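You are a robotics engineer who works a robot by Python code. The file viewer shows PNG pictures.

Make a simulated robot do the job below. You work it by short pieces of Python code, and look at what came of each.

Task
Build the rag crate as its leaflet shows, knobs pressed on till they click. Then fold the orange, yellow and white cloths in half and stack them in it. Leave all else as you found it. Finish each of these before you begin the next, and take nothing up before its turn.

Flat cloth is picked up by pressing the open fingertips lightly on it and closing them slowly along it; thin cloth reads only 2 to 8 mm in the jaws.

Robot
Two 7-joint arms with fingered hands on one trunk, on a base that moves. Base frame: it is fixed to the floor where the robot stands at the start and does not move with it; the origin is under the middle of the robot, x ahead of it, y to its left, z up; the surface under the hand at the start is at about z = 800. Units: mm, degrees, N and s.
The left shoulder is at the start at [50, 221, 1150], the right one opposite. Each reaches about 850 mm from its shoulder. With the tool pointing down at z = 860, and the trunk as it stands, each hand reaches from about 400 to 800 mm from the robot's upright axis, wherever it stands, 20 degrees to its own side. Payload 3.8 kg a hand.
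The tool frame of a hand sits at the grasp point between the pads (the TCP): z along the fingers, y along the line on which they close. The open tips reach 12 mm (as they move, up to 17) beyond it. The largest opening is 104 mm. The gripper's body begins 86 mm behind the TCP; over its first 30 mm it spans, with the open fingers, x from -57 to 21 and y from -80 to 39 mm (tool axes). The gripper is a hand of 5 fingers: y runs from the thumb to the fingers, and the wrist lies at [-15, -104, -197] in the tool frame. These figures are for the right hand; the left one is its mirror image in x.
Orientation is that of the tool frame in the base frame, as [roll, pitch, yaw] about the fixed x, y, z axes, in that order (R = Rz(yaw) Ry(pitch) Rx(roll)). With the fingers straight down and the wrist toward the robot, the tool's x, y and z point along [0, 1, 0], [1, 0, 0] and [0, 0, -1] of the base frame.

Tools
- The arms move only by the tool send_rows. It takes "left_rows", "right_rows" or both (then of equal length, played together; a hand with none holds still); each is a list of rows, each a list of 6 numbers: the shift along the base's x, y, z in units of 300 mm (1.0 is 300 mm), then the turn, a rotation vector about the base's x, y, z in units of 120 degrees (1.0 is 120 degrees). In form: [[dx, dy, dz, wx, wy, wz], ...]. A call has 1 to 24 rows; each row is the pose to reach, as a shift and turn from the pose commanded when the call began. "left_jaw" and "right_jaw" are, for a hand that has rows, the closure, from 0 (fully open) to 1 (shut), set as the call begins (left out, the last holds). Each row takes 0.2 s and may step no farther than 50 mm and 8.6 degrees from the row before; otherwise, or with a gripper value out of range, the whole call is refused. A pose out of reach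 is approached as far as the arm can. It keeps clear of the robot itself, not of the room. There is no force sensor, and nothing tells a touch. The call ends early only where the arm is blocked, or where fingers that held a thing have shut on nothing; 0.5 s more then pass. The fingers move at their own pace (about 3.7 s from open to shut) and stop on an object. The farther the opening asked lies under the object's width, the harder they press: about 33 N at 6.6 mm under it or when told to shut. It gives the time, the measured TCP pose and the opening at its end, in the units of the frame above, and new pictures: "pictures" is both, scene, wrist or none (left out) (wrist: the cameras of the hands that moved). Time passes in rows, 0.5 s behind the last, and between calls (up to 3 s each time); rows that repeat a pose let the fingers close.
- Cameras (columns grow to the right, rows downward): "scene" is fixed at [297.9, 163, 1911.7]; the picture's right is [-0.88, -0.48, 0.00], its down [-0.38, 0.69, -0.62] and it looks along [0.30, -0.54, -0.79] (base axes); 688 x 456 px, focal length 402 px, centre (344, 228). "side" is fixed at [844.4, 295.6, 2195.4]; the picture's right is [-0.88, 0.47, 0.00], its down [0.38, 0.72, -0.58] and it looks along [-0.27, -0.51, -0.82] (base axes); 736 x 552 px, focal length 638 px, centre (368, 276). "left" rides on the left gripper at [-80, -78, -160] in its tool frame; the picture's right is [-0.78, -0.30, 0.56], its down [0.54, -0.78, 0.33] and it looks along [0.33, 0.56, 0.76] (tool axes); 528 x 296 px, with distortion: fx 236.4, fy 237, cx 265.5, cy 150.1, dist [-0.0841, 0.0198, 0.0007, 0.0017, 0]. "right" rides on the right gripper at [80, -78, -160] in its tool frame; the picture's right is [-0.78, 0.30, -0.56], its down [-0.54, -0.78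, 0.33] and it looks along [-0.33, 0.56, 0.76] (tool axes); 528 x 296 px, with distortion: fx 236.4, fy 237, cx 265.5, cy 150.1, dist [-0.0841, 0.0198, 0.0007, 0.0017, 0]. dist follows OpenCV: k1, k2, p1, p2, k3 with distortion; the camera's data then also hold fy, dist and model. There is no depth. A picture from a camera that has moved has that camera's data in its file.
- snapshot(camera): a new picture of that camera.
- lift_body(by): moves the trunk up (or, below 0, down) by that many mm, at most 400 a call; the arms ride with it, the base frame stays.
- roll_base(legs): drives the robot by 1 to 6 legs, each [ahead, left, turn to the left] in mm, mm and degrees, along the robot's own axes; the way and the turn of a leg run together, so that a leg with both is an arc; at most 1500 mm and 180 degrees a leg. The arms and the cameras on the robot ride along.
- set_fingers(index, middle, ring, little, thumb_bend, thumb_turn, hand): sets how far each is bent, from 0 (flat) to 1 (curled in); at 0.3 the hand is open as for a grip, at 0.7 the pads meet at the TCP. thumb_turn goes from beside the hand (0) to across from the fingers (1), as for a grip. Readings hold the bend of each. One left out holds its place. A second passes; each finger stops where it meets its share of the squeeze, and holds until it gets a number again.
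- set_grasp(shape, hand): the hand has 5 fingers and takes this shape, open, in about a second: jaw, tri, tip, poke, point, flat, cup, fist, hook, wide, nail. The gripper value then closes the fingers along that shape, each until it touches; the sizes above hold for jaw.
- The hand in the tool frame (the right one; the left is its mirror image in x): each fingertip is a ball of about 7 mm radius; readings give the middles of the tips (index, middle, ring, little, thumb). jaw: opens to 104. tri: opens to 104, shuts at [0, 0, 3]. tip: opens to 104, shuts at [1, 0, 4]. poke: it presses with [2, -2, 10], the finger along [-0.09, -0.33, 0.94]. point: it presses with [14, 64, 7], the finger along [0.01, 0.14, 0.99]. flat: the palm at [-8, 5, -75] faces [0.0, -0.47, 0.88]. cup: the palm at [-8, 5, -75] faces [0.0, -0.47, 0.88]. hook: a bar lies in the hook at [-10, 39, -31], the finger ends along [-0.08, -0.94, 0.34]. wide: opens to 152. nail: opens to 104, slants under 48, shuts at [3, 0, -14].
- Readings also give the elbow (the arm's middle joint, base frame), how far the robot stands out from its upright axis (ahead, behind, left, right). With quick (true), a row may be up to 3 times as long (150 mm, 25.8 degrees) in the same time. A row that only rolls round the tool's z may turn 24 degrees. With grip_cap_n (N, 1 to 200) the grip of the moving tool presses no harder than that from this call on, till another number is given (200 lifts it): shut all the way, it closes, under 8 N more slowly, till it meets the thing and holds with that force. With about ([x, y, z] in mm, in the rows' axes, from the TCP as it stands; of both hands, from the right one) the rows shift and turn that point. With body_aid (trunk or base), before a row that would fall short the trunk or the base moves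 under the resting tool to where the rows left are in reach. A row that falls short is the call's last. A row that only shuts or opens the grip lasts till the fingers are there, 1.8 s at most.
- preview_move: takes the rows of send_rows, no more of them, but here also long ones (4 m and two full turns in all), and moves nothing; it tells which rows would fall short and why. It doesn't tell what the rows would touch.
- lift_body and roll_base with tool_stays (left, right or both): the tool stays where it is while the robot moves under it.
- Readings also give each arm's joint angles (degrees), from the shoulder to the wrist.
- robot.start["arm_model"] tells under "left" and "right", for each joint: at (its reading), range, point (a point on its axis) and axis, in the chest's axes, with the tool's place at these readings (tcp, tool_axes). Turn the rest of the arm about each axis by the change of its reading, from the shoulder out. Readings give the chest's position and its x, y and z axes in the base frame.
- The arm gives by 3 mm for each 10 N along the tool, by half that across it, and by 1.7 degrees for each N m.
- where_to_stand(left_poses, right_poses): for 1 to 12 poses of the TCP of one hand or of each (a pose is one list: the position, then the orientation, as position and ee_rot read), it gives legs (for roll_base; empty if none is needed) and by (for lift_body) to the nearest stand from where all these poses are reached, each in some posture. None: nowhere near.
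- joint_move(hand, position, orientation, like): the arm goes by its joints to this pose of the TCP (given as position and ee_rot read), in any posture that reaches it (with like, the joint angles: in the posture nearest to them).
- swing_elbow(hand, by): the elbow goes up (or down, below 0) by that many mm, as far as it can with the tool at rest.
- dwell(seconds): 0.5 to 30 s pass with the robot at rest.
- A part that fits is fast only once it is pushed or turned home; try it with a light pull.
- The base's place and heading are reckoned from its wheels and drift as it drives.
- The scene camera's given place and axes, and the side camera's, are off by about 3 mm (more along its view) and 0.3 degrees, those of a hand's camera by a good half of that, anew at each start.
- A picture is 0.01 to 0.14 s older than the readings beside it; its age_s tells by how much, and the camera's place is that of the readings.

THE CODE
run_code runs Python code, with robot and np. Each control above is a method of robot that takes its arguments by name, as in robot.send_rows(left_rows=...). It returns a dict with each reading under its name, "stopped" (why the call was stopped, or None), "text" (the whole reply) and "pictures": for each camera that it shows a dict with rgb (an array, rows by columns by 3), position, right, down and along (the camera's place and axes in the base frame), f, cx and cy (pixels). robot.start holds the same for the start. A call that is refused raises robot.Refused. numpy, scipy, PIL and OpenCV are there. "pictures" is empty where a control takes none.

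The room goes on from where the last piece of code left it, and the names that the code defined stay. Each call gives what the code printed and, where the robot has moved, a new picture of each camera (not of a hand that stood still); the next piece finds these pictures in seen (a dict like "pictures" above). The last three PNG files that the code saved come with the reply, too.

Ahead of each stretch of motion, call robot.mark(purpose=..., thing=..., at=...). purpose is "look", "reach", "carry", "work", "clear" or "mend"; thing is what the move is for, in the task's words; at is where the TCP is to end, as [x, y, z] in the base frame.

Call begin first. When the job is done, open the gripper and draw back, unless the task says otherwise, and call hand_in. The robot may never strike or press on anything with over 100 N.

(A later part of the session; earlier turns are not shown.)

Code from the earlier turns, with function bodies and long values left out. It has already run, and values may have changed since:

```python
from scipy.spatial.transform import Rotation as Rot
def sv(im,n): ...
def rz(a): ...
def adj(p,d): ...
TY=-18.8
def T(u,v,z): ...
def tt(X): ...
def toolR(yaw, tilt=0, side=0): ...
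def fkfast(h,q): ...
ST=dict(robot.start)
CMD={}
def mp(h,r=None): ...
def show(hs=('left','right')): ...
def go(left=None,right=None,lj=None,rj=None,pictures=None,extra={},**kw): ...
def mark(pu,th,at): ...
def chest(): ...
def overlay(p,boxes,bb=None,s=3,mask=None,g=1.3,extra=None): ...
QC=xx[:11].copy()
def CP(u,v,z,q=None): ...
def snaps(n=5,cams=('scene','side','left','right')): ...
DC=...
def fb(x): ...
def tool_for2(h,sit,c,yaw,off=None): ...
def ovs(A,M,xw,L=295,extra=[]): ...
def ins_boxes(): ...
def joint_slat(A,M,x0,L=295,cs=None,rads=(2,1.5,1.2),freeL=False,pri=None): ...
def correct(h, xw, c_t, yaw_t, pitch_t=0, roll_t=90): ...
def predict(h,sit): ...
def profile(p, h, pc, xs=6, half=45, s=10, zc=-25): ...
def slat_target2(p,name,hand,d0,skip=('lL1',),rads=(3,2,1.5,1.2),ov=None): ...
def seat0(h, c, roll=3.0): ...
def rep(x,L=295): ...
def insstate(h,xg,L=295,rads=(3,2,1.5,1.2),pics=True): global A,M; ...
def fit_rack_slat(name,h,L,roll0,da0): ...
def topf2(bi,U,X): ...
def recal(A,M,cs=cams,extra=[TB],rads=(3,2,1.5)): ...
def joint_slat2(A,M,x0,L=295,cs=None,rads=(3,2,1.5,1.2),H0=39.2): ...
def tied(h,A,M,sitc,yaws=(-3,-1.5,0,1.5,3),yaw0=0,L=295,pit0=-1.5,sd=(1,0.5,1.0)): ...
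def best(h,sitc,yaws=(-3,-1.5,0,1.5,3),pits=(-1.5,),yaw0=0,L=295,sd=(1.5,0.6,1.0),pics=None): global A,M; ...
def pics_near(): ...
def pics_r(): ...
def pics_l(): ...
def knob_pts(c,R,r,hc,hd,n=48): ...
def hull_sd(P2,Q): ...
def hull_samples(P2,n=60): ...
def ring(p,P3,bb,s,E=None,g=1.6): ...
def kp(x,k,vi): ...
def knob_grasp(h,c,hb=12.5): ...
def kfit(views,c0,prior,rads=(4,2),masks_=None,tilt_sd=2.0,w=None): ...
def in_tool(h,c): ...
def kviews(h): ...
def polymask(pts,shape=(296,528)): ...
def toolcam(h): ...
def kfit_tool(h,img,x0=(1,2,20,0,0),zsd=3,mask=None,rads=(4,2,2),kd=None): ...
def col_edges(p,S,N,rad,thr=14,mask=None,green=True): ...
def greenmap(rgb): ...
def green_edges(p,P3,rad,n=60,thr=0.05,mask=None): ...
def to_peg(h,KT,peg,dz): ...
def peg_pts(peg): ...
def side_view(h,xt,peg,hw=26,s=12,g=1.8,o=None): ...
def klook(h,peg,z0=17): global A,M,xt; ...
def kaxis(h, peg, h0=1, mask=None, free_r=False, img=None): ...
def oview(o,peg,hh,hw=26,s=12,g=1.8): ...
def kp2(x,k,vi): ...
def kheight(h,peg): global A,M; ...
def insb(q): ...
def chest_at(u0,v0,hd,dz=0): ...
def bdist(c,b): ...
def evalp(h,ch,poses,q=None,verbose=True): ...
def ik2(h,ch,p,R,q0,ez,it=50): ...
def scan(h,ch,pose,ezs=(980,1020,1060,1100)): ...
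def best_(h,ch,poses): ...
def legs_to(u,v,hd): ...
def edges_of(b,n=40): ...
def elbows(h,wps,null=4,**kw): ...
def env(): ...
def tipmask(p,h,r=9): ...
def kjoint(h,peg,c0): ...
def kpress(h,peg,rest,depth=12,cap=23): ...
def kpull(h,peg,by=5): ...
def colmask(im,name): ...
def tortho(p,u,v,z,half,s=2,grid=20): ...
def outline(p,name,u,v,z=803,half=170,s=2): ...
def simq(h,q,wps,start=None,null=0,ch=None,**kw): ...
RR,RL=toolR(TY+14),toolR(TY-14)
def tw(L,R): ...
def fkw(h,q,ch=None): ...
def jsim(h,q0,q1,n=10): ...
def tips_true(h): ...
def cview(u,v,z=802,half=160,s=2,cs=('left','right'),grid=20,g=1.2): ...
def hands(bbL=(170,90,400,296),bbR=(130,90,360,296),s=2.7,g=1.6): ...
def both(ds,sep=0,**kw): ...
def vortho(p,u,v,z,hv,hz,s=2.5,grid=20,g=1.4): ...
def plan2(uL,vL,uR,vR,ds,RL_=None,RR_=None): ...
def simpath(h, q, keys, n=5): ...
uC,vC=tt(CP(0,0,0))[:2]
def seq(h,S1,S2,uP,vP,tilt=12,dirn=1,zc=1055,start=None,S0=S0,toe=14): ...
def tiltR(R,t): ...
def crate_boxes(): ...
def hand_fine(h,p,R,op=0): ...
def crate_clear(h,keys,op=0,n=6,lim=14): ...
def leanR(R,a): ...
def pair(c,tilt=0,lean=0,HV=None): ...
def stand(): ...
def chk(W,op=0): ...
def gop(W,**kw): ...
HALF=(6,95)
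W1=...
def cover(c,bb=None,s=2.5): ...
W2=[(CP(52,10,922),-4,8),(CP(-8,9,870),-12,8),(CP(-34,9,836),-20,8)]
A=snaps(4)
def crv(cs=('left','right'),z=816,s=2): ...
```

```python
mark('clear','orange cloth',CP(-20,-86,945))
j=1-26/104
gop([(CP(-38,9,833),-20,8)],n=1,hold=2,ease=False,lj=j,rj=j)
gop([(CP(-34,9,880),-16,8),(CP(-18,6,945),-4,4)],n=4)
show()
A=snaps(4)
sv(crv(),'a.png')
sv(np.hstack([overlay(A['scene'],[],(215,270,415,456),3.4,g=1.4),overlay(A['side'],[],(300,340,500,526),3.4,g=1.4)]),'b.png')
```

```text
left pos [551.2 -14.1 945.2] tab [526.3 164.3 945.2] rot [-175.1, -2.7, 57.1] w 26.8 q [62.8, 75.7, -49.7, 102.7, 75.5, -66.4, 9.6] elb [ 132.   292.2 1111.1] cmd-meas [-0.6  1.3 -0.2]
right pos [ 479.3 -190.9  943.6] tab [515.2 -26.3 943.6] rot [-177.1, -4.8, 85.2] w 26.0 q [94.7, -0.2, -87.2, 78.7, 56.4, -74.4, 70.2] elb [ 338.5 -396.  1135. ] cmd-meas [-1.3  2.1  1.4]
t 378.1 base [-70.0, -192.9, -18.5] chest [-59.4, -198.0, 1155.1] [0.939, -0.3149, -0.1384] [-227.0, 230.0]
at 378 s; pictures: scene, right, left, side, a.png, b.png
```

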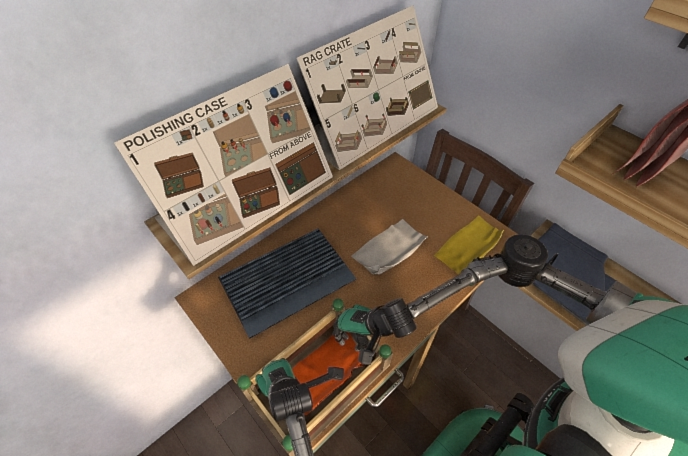

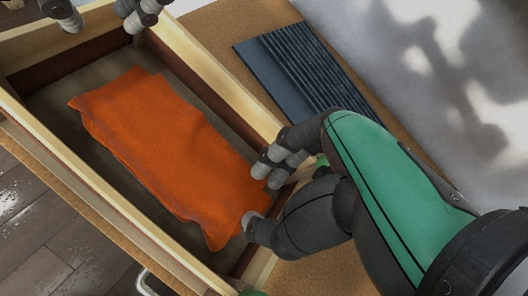

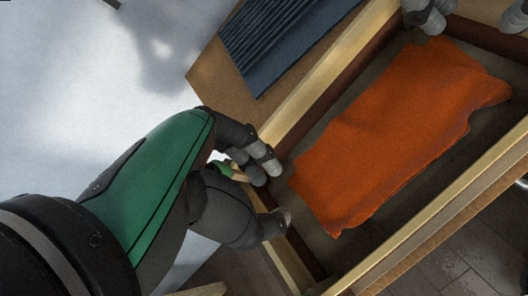

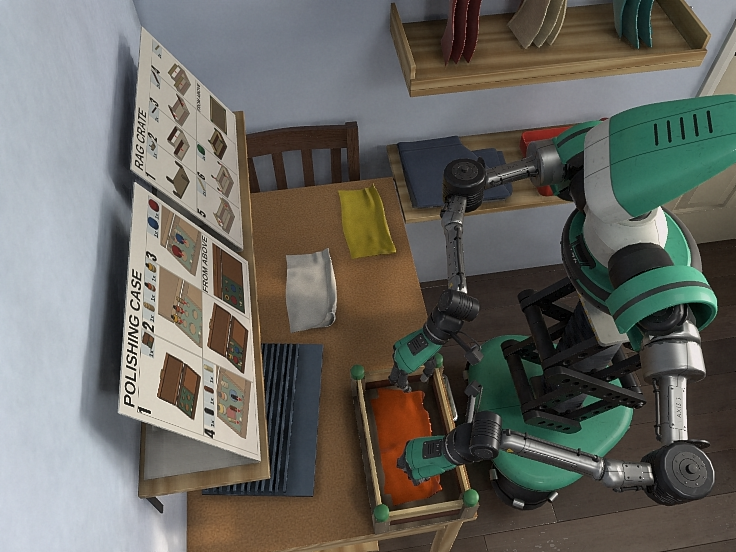

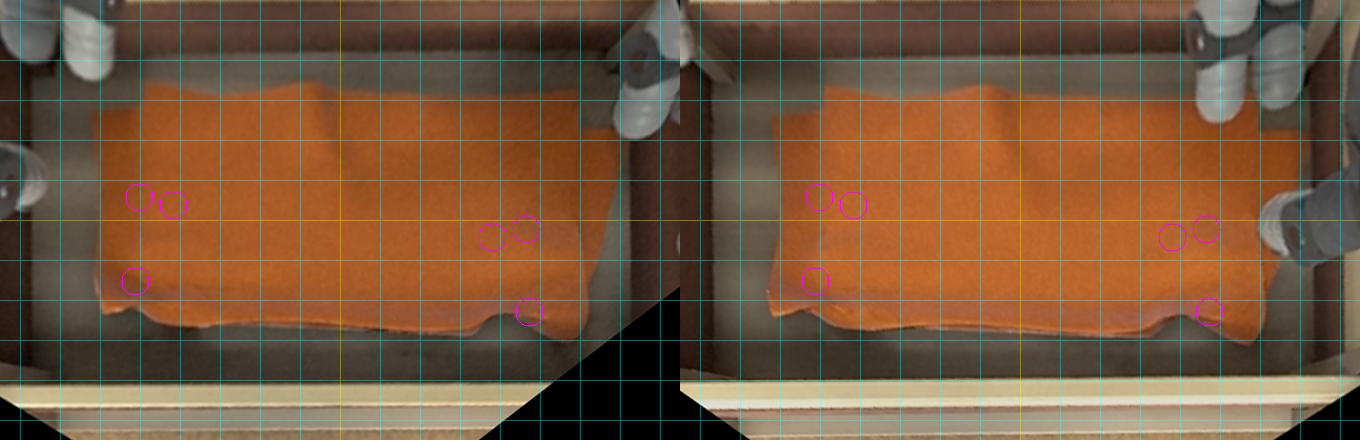

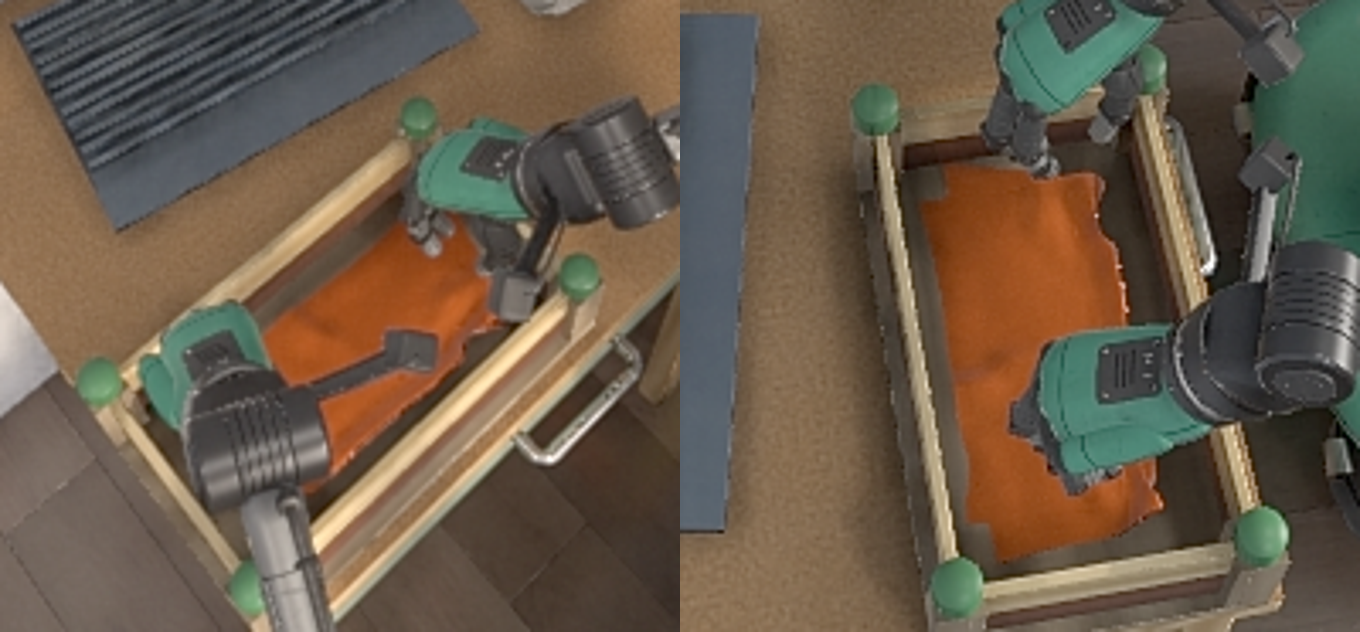

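```python
A=snaps(8)
sv(np.vstack([cview(uC,vC,z=813,half=(82,160),s=4,cs=(c,),grid=10,g=1.7) for c in('left','right')]),'a.png')
sv(np.vstack([cview(uC,vC,z=813,half=(82,160),s=4,cs=(c,),grid=10,g=1.7) for c in('side','scene')]),'b.png')
```

```text
at 378 s; pictures: a.png, b.png
```

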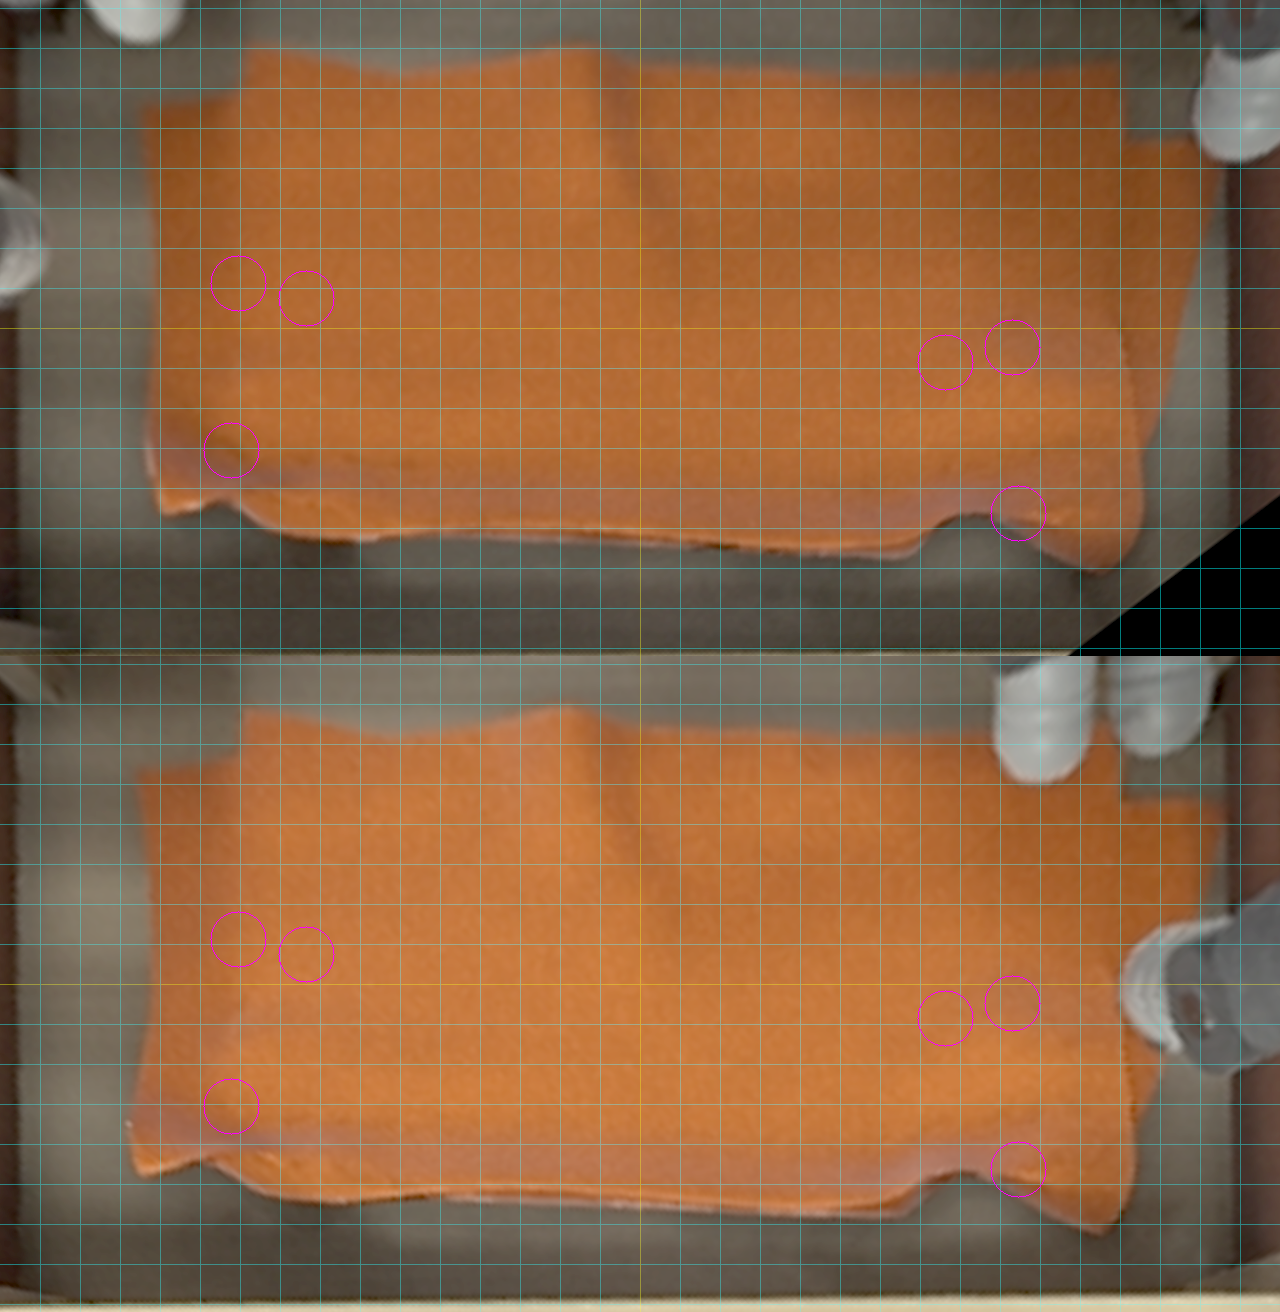

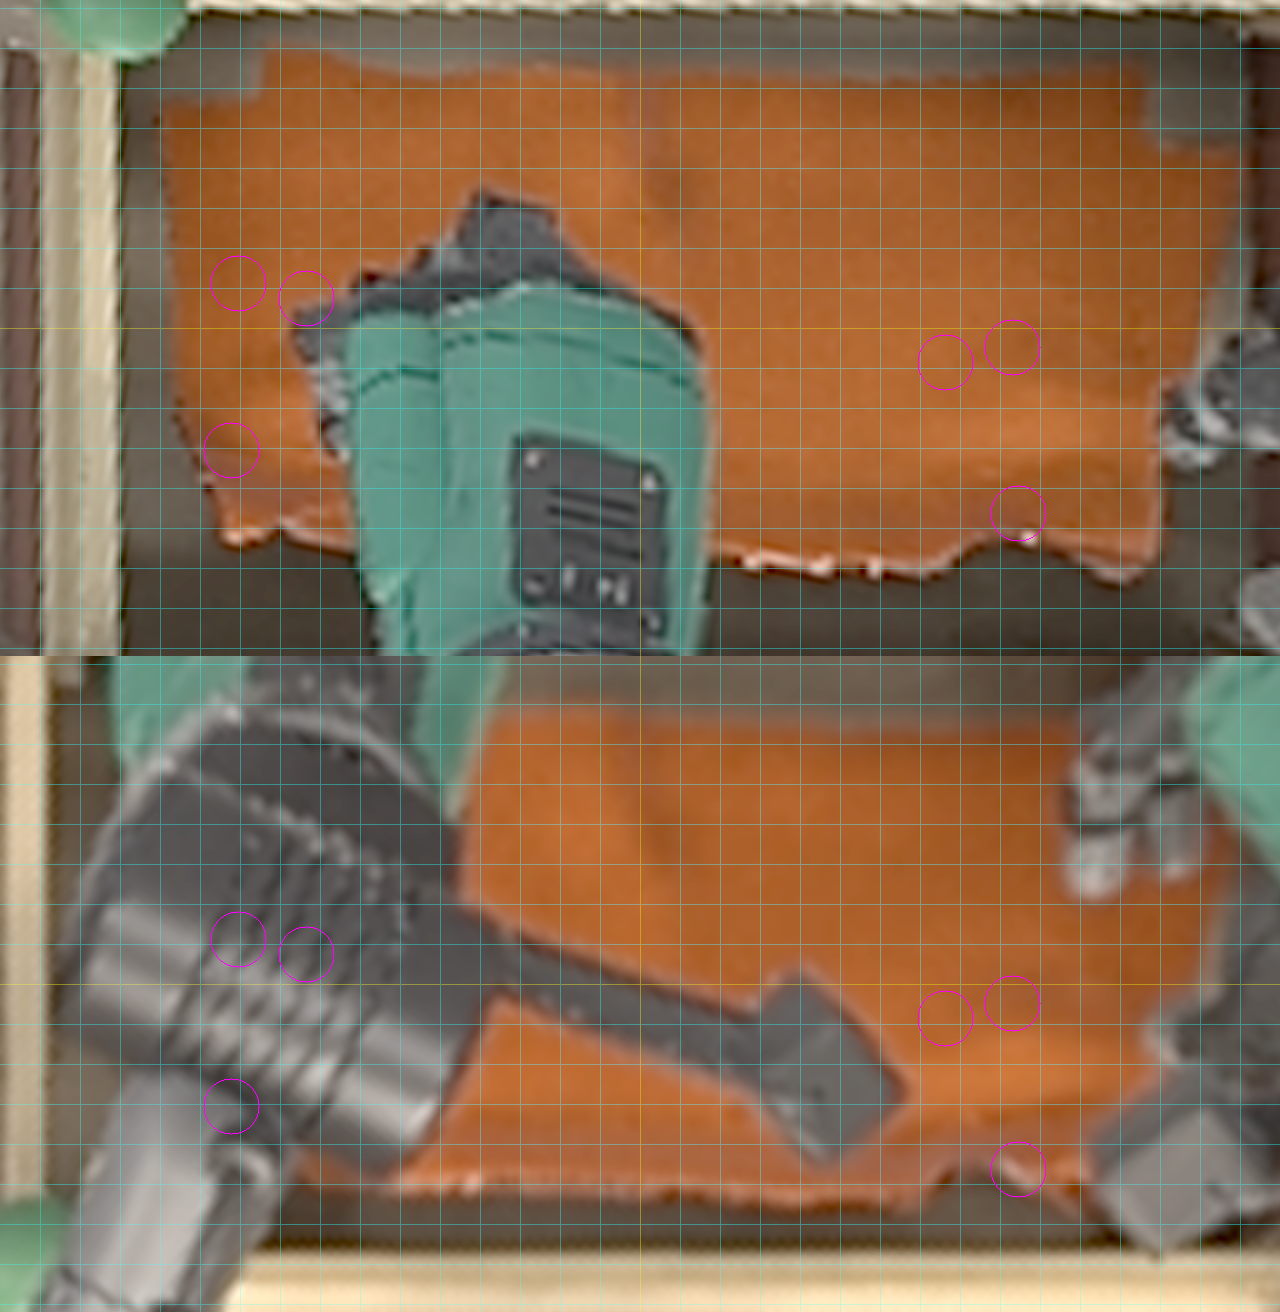

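```python
YC=QC[2]
def chk2(KL,KR,op=26):
    for h,K0 in(('left',KL),('right',KR)):
        K_=[(*CMD[h],stand())]+[(*k,stand()) for k in K0]
        q,o=simpath(h,ST[h+'_joint angles'],K_); print(h,[x[:3] for x in o],o[-1][4:]); print('  ',crate_clear(h,K_,op=op,lim=16))
    for a,b in zip(KL,KR):
        SL=hand_fine('left',*a); SR=hand_fine('right',*b); print('hands gap',round(min(np.linalg.norm(c1-c2)-r1-r2 for _,c1,r1 in SL for _,c2,r2 in SR)),end=' ')
aL0,aR0=toolR(YC-20),toolR(YC+28); aL1,aR1=toolR(YC-28),toolR(YC+20)
KL=[(CP(8,84,880),aL0),(CP(10,84,822),aL0),(CP(19,65,822),aL1)]
KR=[(CP(10,-68,880),aR0),(CP(14,-68,822),aR0),(CP(1,-88,822),aR1)]
chk2(KL,KR)
```

```text
left [(41, 4, 187), (46, 4, 156), (50, 4, 142)] ([155, 274, 1065], [53, 67, -55, 91, 81, -47, -11])
   {('lit_p', 'long+1'): (7, np.float64(3.0)), ('ring_p', 'long+1'): (14, np.float64(3.0)), ('mid_p', 'long+1'): (15, np.float64(3.0))}
right [(17, 2, 180), (15, 2, 143), (16, 2, 145)] ([328, -375, 1081], [85, -4, -97, 68, 46, -61, 65])
   {('lit_p', 'long+1'): (12, np.float64(2.0)), ('palm3', 'short-1'): (13, np.float64(3.0)), ('lit_k', 'short-1'): (15, np.float64(3.0))}
hands gap 15 hands gap 15 hands gap 17
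at 378 s; pictures: none, as the robot has not moved
```

```python
aL0,aR0,aL1,aR1=[tiltR(x,1.5) for x in(toolR(YC-20),toolR(YC+28),toolR(YC-28),toolR(YC+20))]
qL,qR=CP(7,84,821.5),CP(13,-68,821.5)
mark('work','orange cloth',CP(0,-88,820))
go(left=[(qL+[0,0,55],aL0),(qL,aL0)],right=[(qR+[0,0,55],aR0),(qR,aR0)],n=6)
show()
A=snaps(4)
sv(np.vstack([cview(uC,vC,z=813,half=(82,160),s=4,cs=(c,),grid=10,g=1.7) for c in('left','right')]),'a.png')
```

```text
left pos [563.5 -35.8 822.7] tab [545.  147.7 822.7] rot [178.7, -0.6, 51.6] w 26.8 q [53.9, 72.2, -58.9, 95.9, 74.4, -41.8, 2.3] elb [ 136.2  285.3 1080.9] cmd-meas [-0.6  0.9 -1.2]
right pos [ 520.4 -182.1  822.7] tab [551.3  -4.7 822.7] rot [178.8, 0.6, 99.4] w 26.4 q [82.5, -7.1, -92.9, 61.0, 46.7, -55.6, 52.8] elb [ 322.5 -361.4 1070.8] cmd-meas [-0.3  1.2 -1.2]
t 379.8 base [-70.0, -192.9, -18.5] chest [-60.7, -197.8, 1154.2] [0.9391, -0.3148, -0.138] [-227.0, 230.0]
at 380 s; pictures: scene, right, left, side, a.png
```

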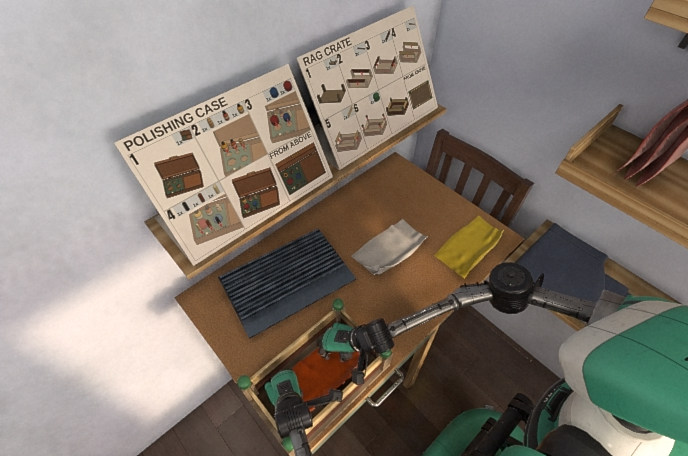

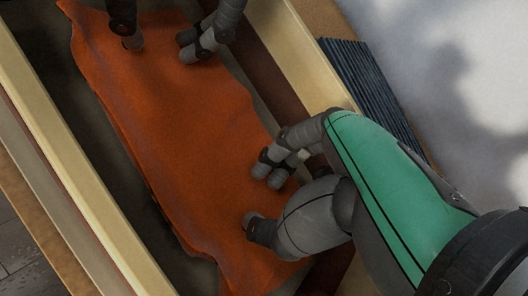

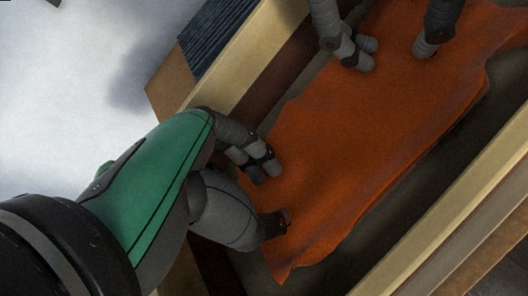

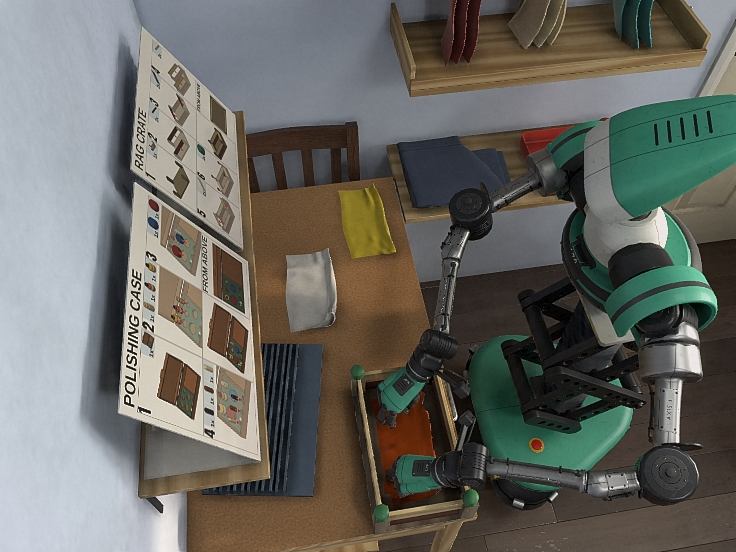

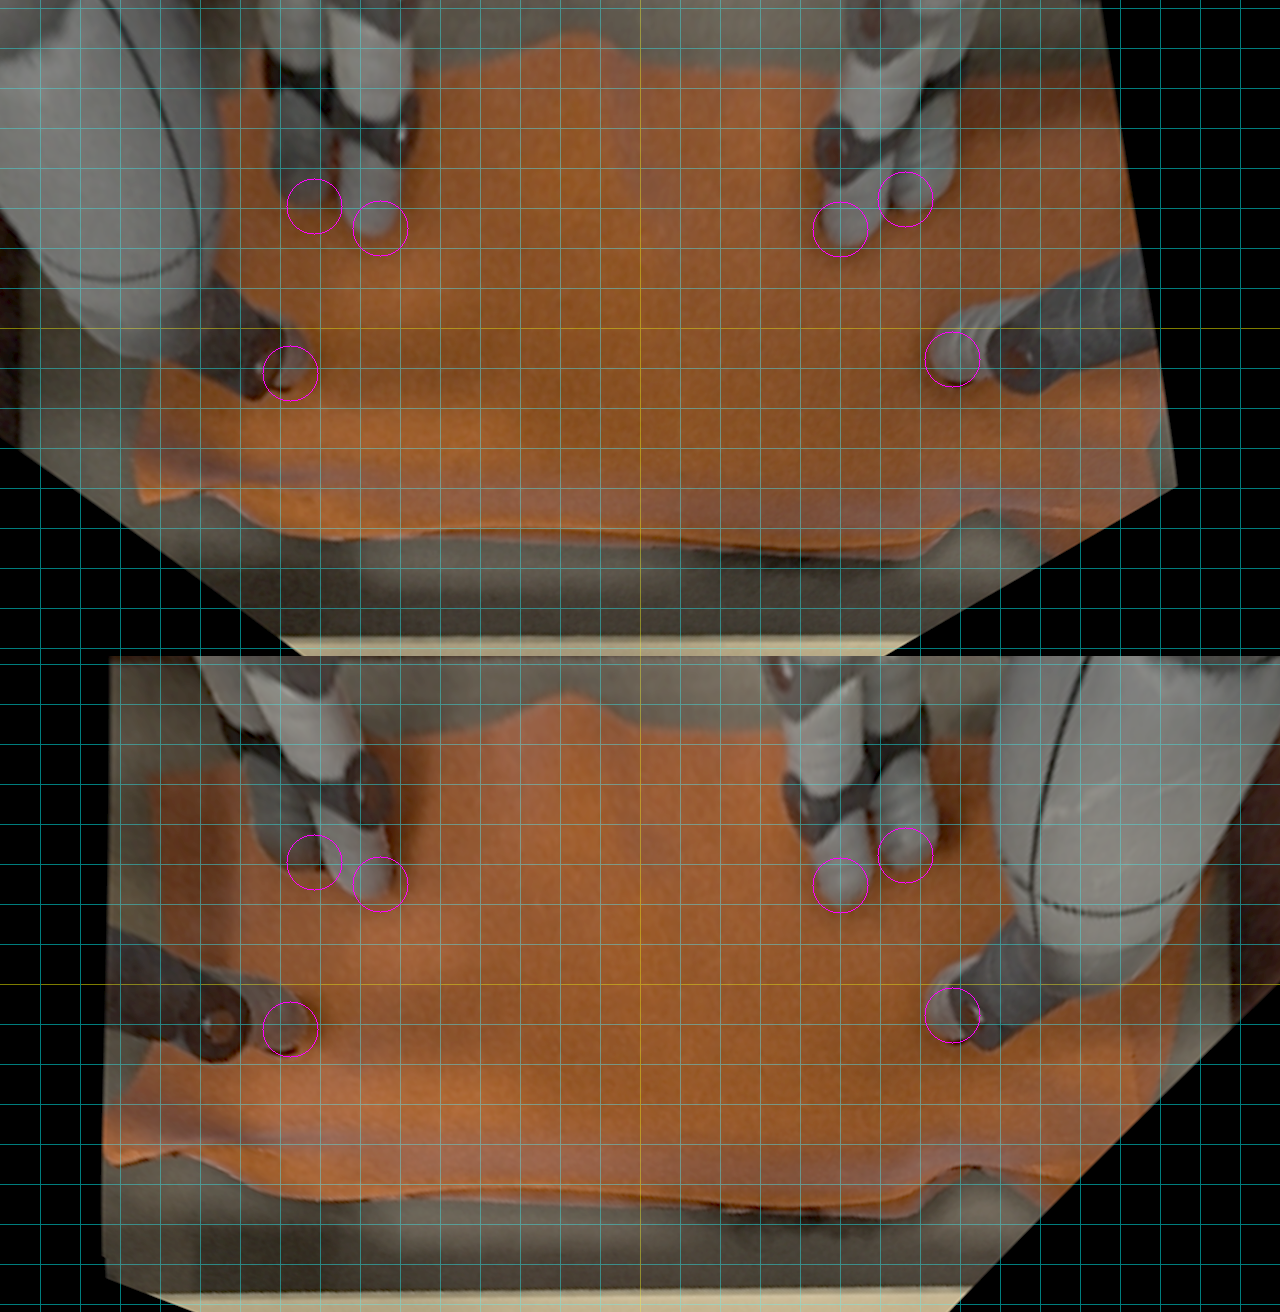

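```python
def slide(t,dz=-0.8):
    return dict(left=[(CP(7+9*t,84-19*t,821.5+dz),tiltR(toolR(YC-20-8*t),1.5))],right=[(CP(13-13*t,-68-21*t,821.5+dz),tiltR(toolR(YC+28-8*t),1.5))])
a0,a1=slide(0),slide(.6)
go(left=a0['left']+a1['left'],right=a0['right']+a1['right'],n=4,ease=False)
show()
A=snaps(4)
sv(np.vstack([cview(uC,vC,z=813,half=(82,160),s=4,cs=(c,),grid=10,g=1.7) for c in('left','right')]),'a.png')
sv(np.vstack([cview(uC,vC,z=813,half=(82,160),s=4,cs=(c,),grid=10,g=1.7) for c in('side','scene')]),'b.png')
```

```text
left pos [565.  -47.7 822.9] tab [550.2 136.9 822.9] rot [178.9, -1.0, 46.6] w 26.6 q [54.8, 69.9, -58.6, 93.9, 77.8, -43.2, -5.2] elb [ 145.3  280.8 1075.1] cmd-meas [-0.6  0.3 -2.2]
right pos [ 509.6 -191.   822.7] tab [544.  -16.6 822.7] rot [178.6, 0.4, 94.7] w 27.2 q [82.3, -4.7, -93.2, 66.1, 43.2, -59.5, 60.2] elb [ 325.7 -373.  1069. ] cmd-meas [-0.9  0.7 -2. ]
t 381.1 base [-69.9, -192.9, -18.5] chest [-60.5, -197.7, 1154.0] [0.9391, -0.3148, -0.1382] [-227.0, 230.0]
at 381 s; pictures: scene, right, left, side, a.png, b.png
```

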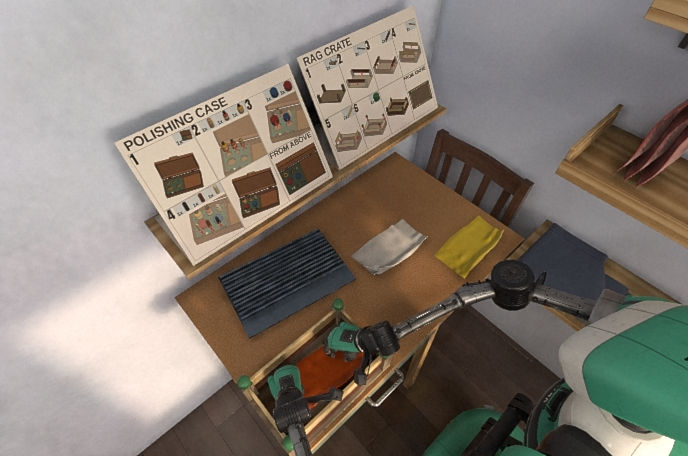

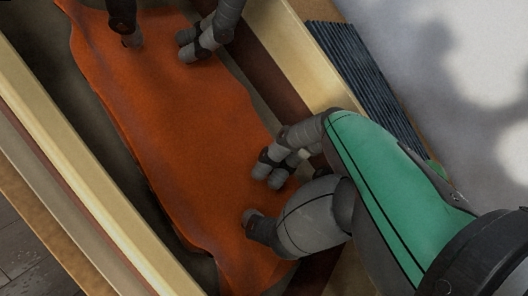

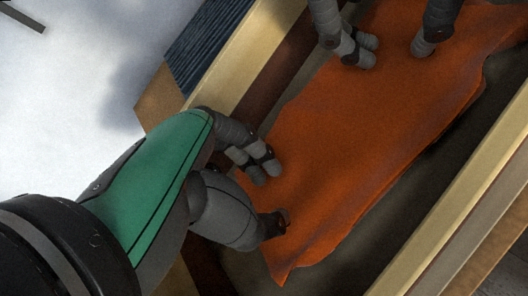

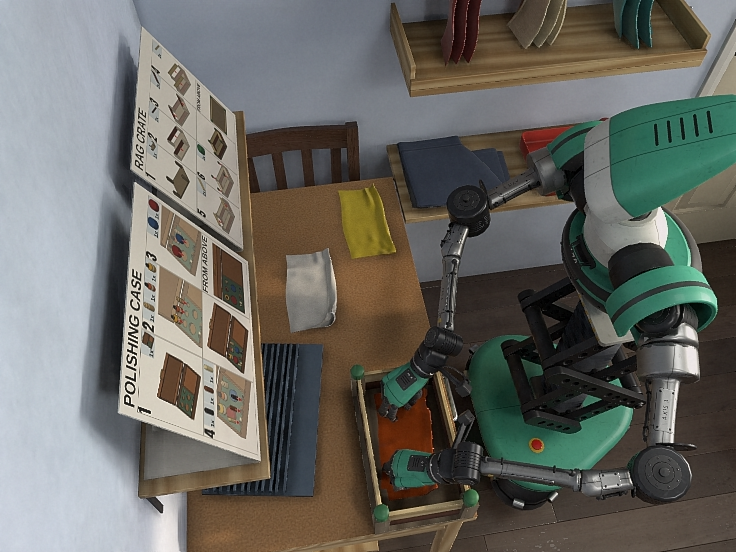

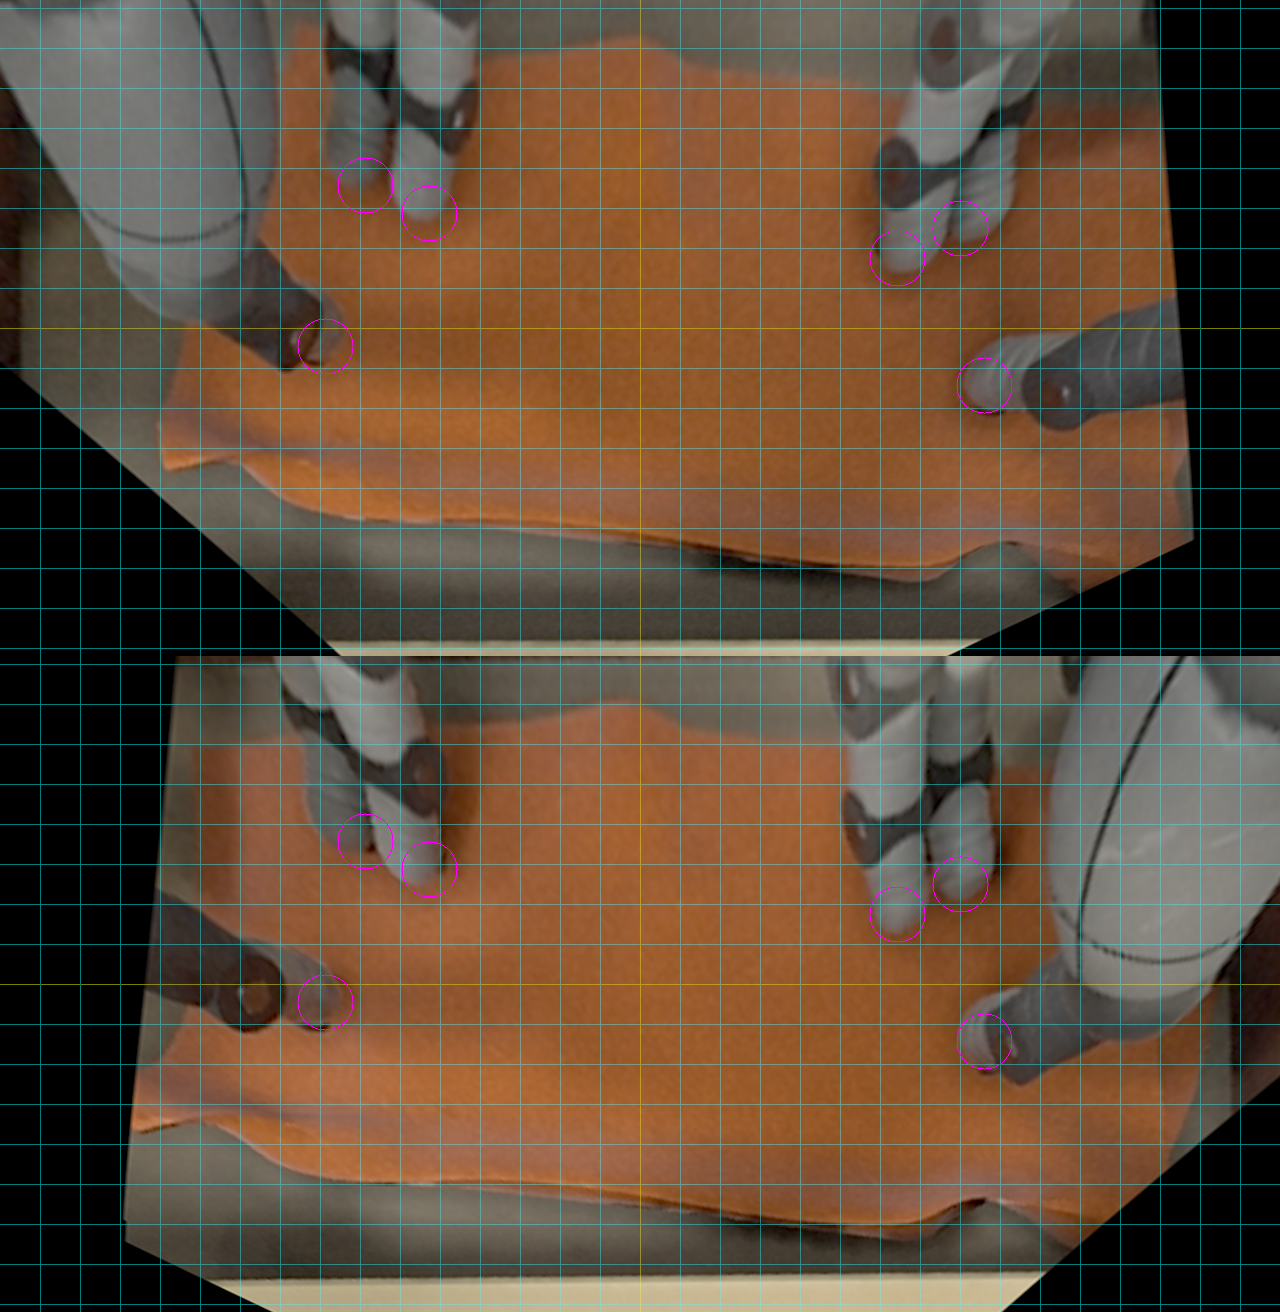

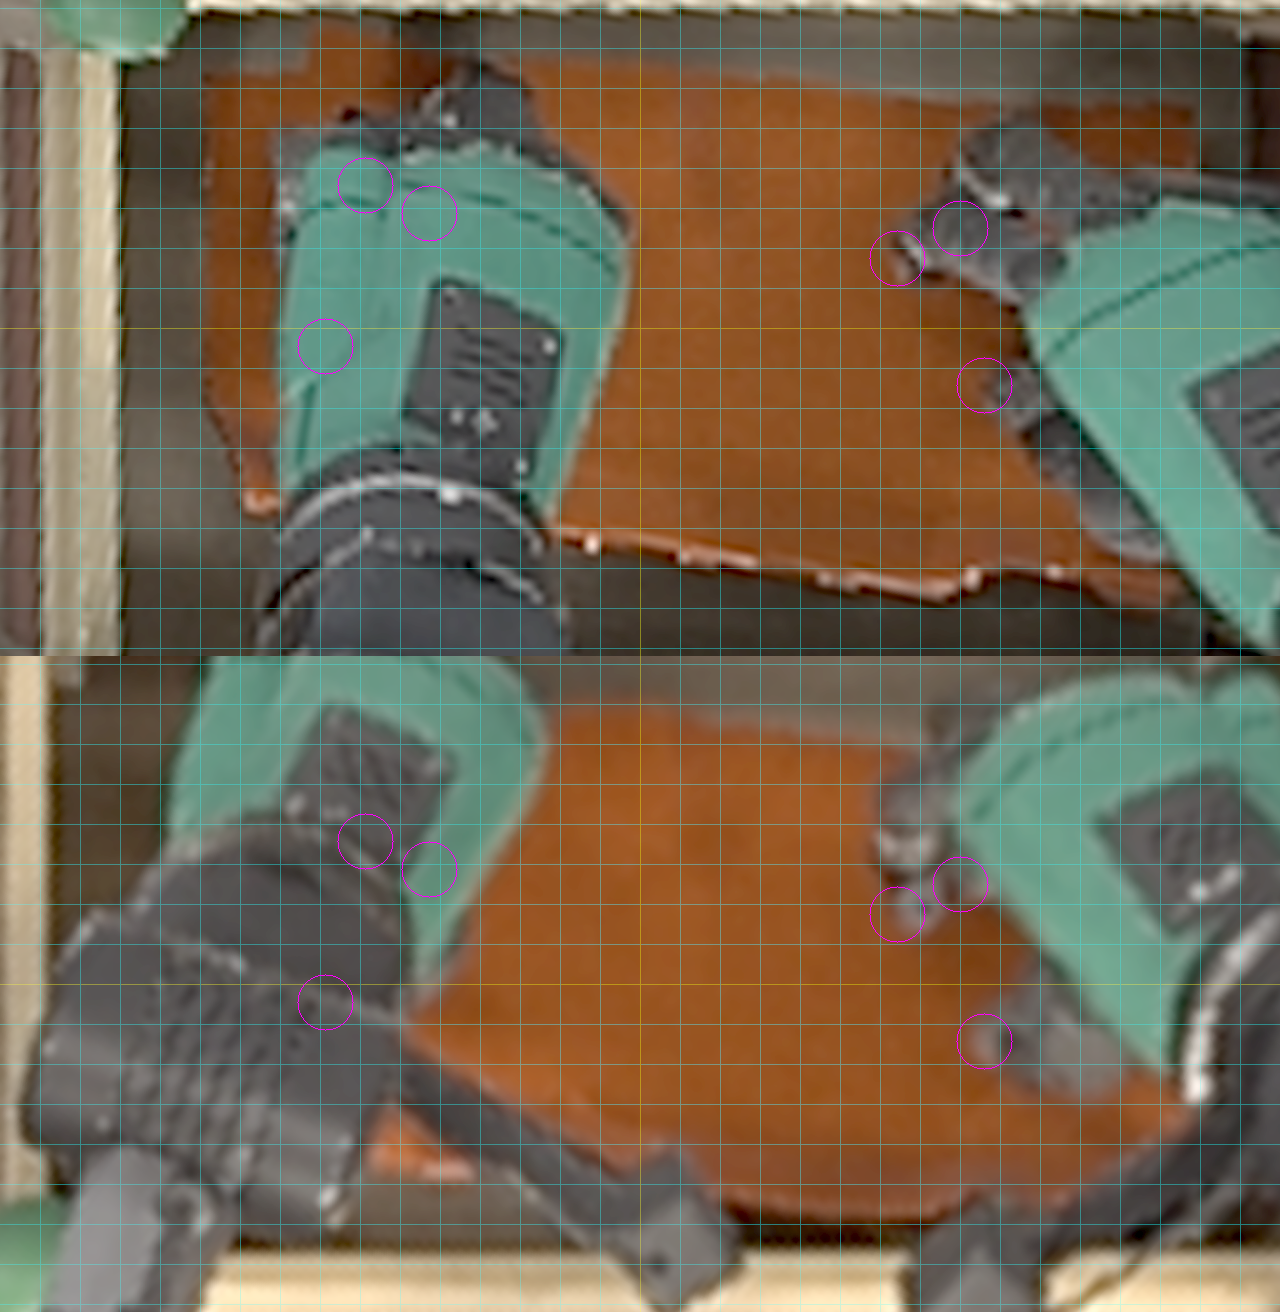

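```python
def hand_point(h,p,R):
    sx=1 if h=='right' else -1
    L=[x for x in hand_fine(h,p,R,0) if x[0] not in('idx_p','idx_t','mid_t','thumbtip','rl')]
    return L+[(n,p+R@np.array([sx*x,y,z]),r) for n,x,y,z,r in(('i1',14,64,0,7),('i2',14,60,-25,9),('i3',13,52,-50,10),('i4',12,35,-80,12))]
PT=np.array([-14,64,7.])
RP=leanR(toolR(YC-15),8); aR2=tiltR(toolR(YC+26),1.5); aL2=tiltR(toolR(YC-22),1.5)
E=crate_boxes()
for RP in (leanR(toolR(YC-15),8),leanR(toolR(YC-15),14),leanR(toolR(YC-8),12),leanR(tiltR(toolR(YC-20),6),16)):
  for pin in((59,80),(59,103)):
    p=CP(*pin,814)-RP@PT; S=hand_point('left',p,RP); SR=hand_fine('right',CP(4,-75,822),aR2,26)
    print(pin,np.round(tt(p)),{(n,k):round(bdist(c,E[k])-r) for n,c,r in S for k in E if bdist(c,E[k])-r<12},'gap',min((round(np.linalg.norm(c1-c2)-r1-r2),n1,n2) for n1,c1,r1 in S for n2,c2,r2 in SR),simq('left',ST['left_joint angles'],[(p,RP)])[1][:22])
```

```text
Traceback (most recent call last):
  File "code250", line 11, in <module>
    print(pin,np.round(tt(p)),{(n,k):round(bdist(c,E[k])-r) for n,c,r in S for k in E if bdist(c,E[k])-r<12},'gap',min((round(np.linalg.norm(c1-c2)-r1-r2),n1,n2) for n1,c1,r1 in S for n2,c2,r2 in SR),simq('left',ST['left_joint angles'],[(p,RP)])[1][:22])
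                                                                                                                                                                                                        ~~~~^^^^^^^^^^^^^^^^^^^^^^^^^^^^^^^^^^^^^^^^^
  File "code186", line 7, in simq
    p=CMD[h][0]+x[:3]; R=Rot.from_rotvec(np.radians(x[3:])).as_matrix()@CMD[h][1]; q,e,m,P=ik(h,ch,p,R,q,null=null,it=25)
                                                                                           ~~^^^^^^^^^^^^^^^^^^^^^^^^^^^^
  File "code10", line 23, in ik
    t,Rt,P,Ax=fkfast(h,q); e=np.r_[pc-t,300*Rot.from_matrix(Rc@Rt.T).as_rotvec()]
              ~~~~~~^^^^^
  File "code10", line 11, in fkfast
    p=PT[h][i]; a=AX[h][i]; P.append(R@p+t); Ax.append(R@a)
      ~~^^^
IndexError: only integers, slices (`:`), ellipsis (`...`), numpy.newaxis (`None`) and integer or boolean arrays are valid indices
at 381 s; pictures: none, as the robot has not moved
```

```python
PT={h:np.array(robot.start['arm_model'][h]['point'],float) for h in('left','right')}
for h in('left','right'):
    ch=chest(); t_=fkfast(h,np.array(ST[h+'_joint angles']))[0]; print(ch[1]@t_+ch[0],mp(h)[0])
PTIP=np.array([-14,64,7.])
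for RP in (leanR(toolR(YC-15),8),leanR(toolR(YC-15),14),leanR(toolR(YC-8),12),leanR(tiltR(toolR(YC-20),6),16)):
  for pin in((59,80),(59,103)):
    p=CP(*pin,814)-RP@PTIP; S=hand_point('left',p,RP); SR=hand_fine('right',CP(4,-75,822),aR2,26)
    print(pin,np.round(tt(p)),{(n,k):round(bdist(c,E[k])-r) for n,c,r in S for k in E if bdist(c,E[k])-r<12},'gap',min((round(np.linalg.norm(c1-c2)-r1-r2),n1,n2) for n1,c1,r1 in S for n2,c2,r2 in SR),simq('left',ST['left_joint angles'],[(p,RP)])[1][:22])
```

```text
[565.  -47.8 822.8] [565.  -47.7 822.9]
[ 509.4 -191.1  822.6] [ 509.6 -191.   822.7]
(59, 80) [538. 173. 825.] {('palm3', 'short+1'): 10, ('lit_k', 'short+1'): 10, ('lit_p', 'short+1'): 2} gap (12, 'cam', 'cam') margin 45 clear 487 el
(59, 103) [538. 196. 825.] {('palm3', 'short+1'): 1, ('thumbbase', 'short+1'): 4, ('thumbbase', 'post-1+1'): 11, ('thumbmid', 'short+1'): 2, ('thumbdist', 'short+1'): 6, ('lit_k', 'short+1'): 6, ('lit_p', 'short+1'): -9, ('ring_p', 'short+1'): -5} gap (35, 'cam', 'cam') margin 48 clear 488 el
(59, 80) [538. 172. 828.] {('lit_p', 'short+1'): 10} gap (-4, 'cam', 'cam') margin 43 clear 486 el
(59, 103) [538. 195. 828.] {('palm3', 'short+1'): 7, ('thumbmid', 'short+1'): 9, ('thumbdist', 'short+1'): 10, ('lit_k', 'short+1'): 12, ('lit_p', 'short+1'): -11, ('ring_p', 'short+1'): 2} gap (18, 'cam', 'cam') margin 45 clear 487 el
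(59, 80) [535. 165. 826.] {('lit_p', 'short+1'): 9} gap (-14, 'cam', 'cam') margin 40 clear 487 el
(59, 103) [535. 188. 826.] {('palm3', 'short+1'): 6, ('lit_k', 'short+1'): 9, ('lit_p', 'short+1'): -11, ('ring_p', 'short+1'): 2} gap (7, 'cam', 'cam') margin 42 clear 488 el
(59, 80) [540. 178. 825.] {('lit_p', 'short+1'): 11} gap (13, 'cam', 'cam') margin 41 clear 490 el
(59, 103) [540. 201. 825.] {('palm3', 'short+1'): 5, ('thumbbase', 'short+1'): 3, ('thumbbase', 'post-1+1'): 7, ('thumbmid', 'short+1'): 0, ('thumbdist', 'short+1'): 2, ('lit_k', 'short+1'): 11, ('lit_p', 'short+1'): -11, ('ring_p', 'short+1'): 2} gap (34, 'cam', 'cam') margin 44 clear 491 el
at 381 s; pictures: none, as the robot has not moved
```

```python
res=[]
aR2=tiltR(toolR(YC+27),1.5); SR=hand_fine('right',CP(1,-70,822),aR2,26)
for toe in(15,20,25,30,35):
  for ln in(10,15,20,25,30):
    for tl in(0,6,12,18):
        RP=leanR(tiltR(toolR(YC-toe),tl),ln); p=CP(55,88,821)-RP@np.array([-14,64,0.]); S=hand_point('left',p,RP)
        c1=min((bdist(c,E[k])-r,n,k) for n,c,r in S for k in E); g=min((np.linalg.norm(c1_-c2)-r1-r2,n1,n2) for n1,c1_,r1 in S for n2,c2,r2 in SR)
        fl=min((c[2]-r-816,n) for n,c,r in S if n!='i1')
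        res.append((round(min(c1[0],g[0]),1),toe,ln,tl,round(c1[0]),c1[1:],round(g[0]),g[1:],round(fl[0]),fl[1]))
res.sort(reverse=True)
for x in res[:8]: print(x)
print(crate_clear('right',[(CP(1,-70,822),aR2),(CP(1,-93,822),aR2)],op=26))
```

```text
(np.float64(13.0), 25, 25, 6, 13, ('lit_p', 'short+1'), 14, ('cam', 'cam'), 19, 'i2')
(np.float64(12.7), 25, 30, 12, 13, ('thumbbase', 'long-1'), 29, ('cam', 'cam'), 17, 'i2')
(np.float64(11.6), 30, 30, 6, 12, ('thumbdist', 'short+1'), 14, ('cam', 'cam'), 18, 'i2')
(np.float64(10.4), 25, 25, 12, 10, ('thumbdist', 'short+1'), 33, ('cam', 'cam'), 18, 'i2')
(np.float64(10.3), 35, 30, 0, 10, ('thumbdist', 'short+1'), 10, ('cam', 'cam'), 19, 'i2')
(np.float64(10.3), 30, 25, 0, 10, ('lit_p', 'post+1+1'), 12, ('cam', 'cam'), 19, 'i2')
(np.float64(8.4), 30, 25, 6, 8, ('thumbdist', 'short+1'), 23, ('cam', 'cam'), 19, 'i2')
(np.float64(8.0), 30, 30, 12, 8, ('thumbdist', 'short+1'), 34, ('cam', 'cam'), 18, 'i2')
{('palm3', 'short-1'): (11, np.float64(1.0)), ('rl', 'short-1'): (12, np.float64(1.0))}
at 381 s; pictures: none, as the robot has not moved
```

```python
mark('mend','orange cloth',CP(1,-71,821))
aL2=tiltR(toolR(YC-21),1.5)
go(left=[(CP(-2,82,820.7),aL2)],right=[(CP(1.5,-71.5,820.7),aR2)],n=3,ease=False)
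A=snaps(3)
sv(np.vstack([cview(uC,vC,z=813,half=(82,160),s=4,cs=(c,),grid=10,g=1.7) for c in('left','side')]),'a.png')
RP=leanR(tiltR(toolR(YC-25),8),26); PT0=np.array([-14,64,0.])
pP=CP(52,86,850)-RP@PT0; print(tt(pP))
K_=[(*CMD['left'],stand()),(CMD['left'][0]+[0,0,20],aL2,stand()),(pP,RP,stand())]
print(simpath('left',ST['left_joint angles'],K_)[1],crate_clear('left',K_,op=26))
show()
```

```text
[537.4 189.3 860.8]
[(44, 4, 171, 'post-11', [127, 291, 1092], [54, 75, -58, 100, 76, -43, 2]), (36, 4, 183, 'post-11', [125, 293, 1099], [56, 77, -60, 108, 48, -52, 6])] {('thumbdist', 'short+1'): (11, np.float64(2.0)), ('thumbtip', 'short+1'): (8, np.float64(2.0))}
left pos [554.7 -36.4 822.5] tab [536.8 144.3 822.5] rot [178.5, -0.8, 50.1] w 25.8 q [52.8, 73.7, -58.6, 97.8, 75.1, -40.9, 1.2] elb [ 129.9  288.3 1083.8] cmd-meas [-1.   2.5 -1.8]
right pos [ 509.4 -182.9  822.7] tab [541.2  -9.  822.7] rot [178.7, 0.4, 98.3] w 27.8 q [82.2, -5.3, -93.0, 65.3, 44.6, -57.6, 56.3] elb [ 324.6 -370.2 1068.9] cmd-meas [-1.3  2.4 -2. ]
t 382.2 base [-70.0, -193.0, -18.5] chest [-60.5, -198.1, 1154.0] [0.939, -0.315, -0.1384] [-227.0, 230.0]
at 382 s; pictures: scene, right, left, side, a.png
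```

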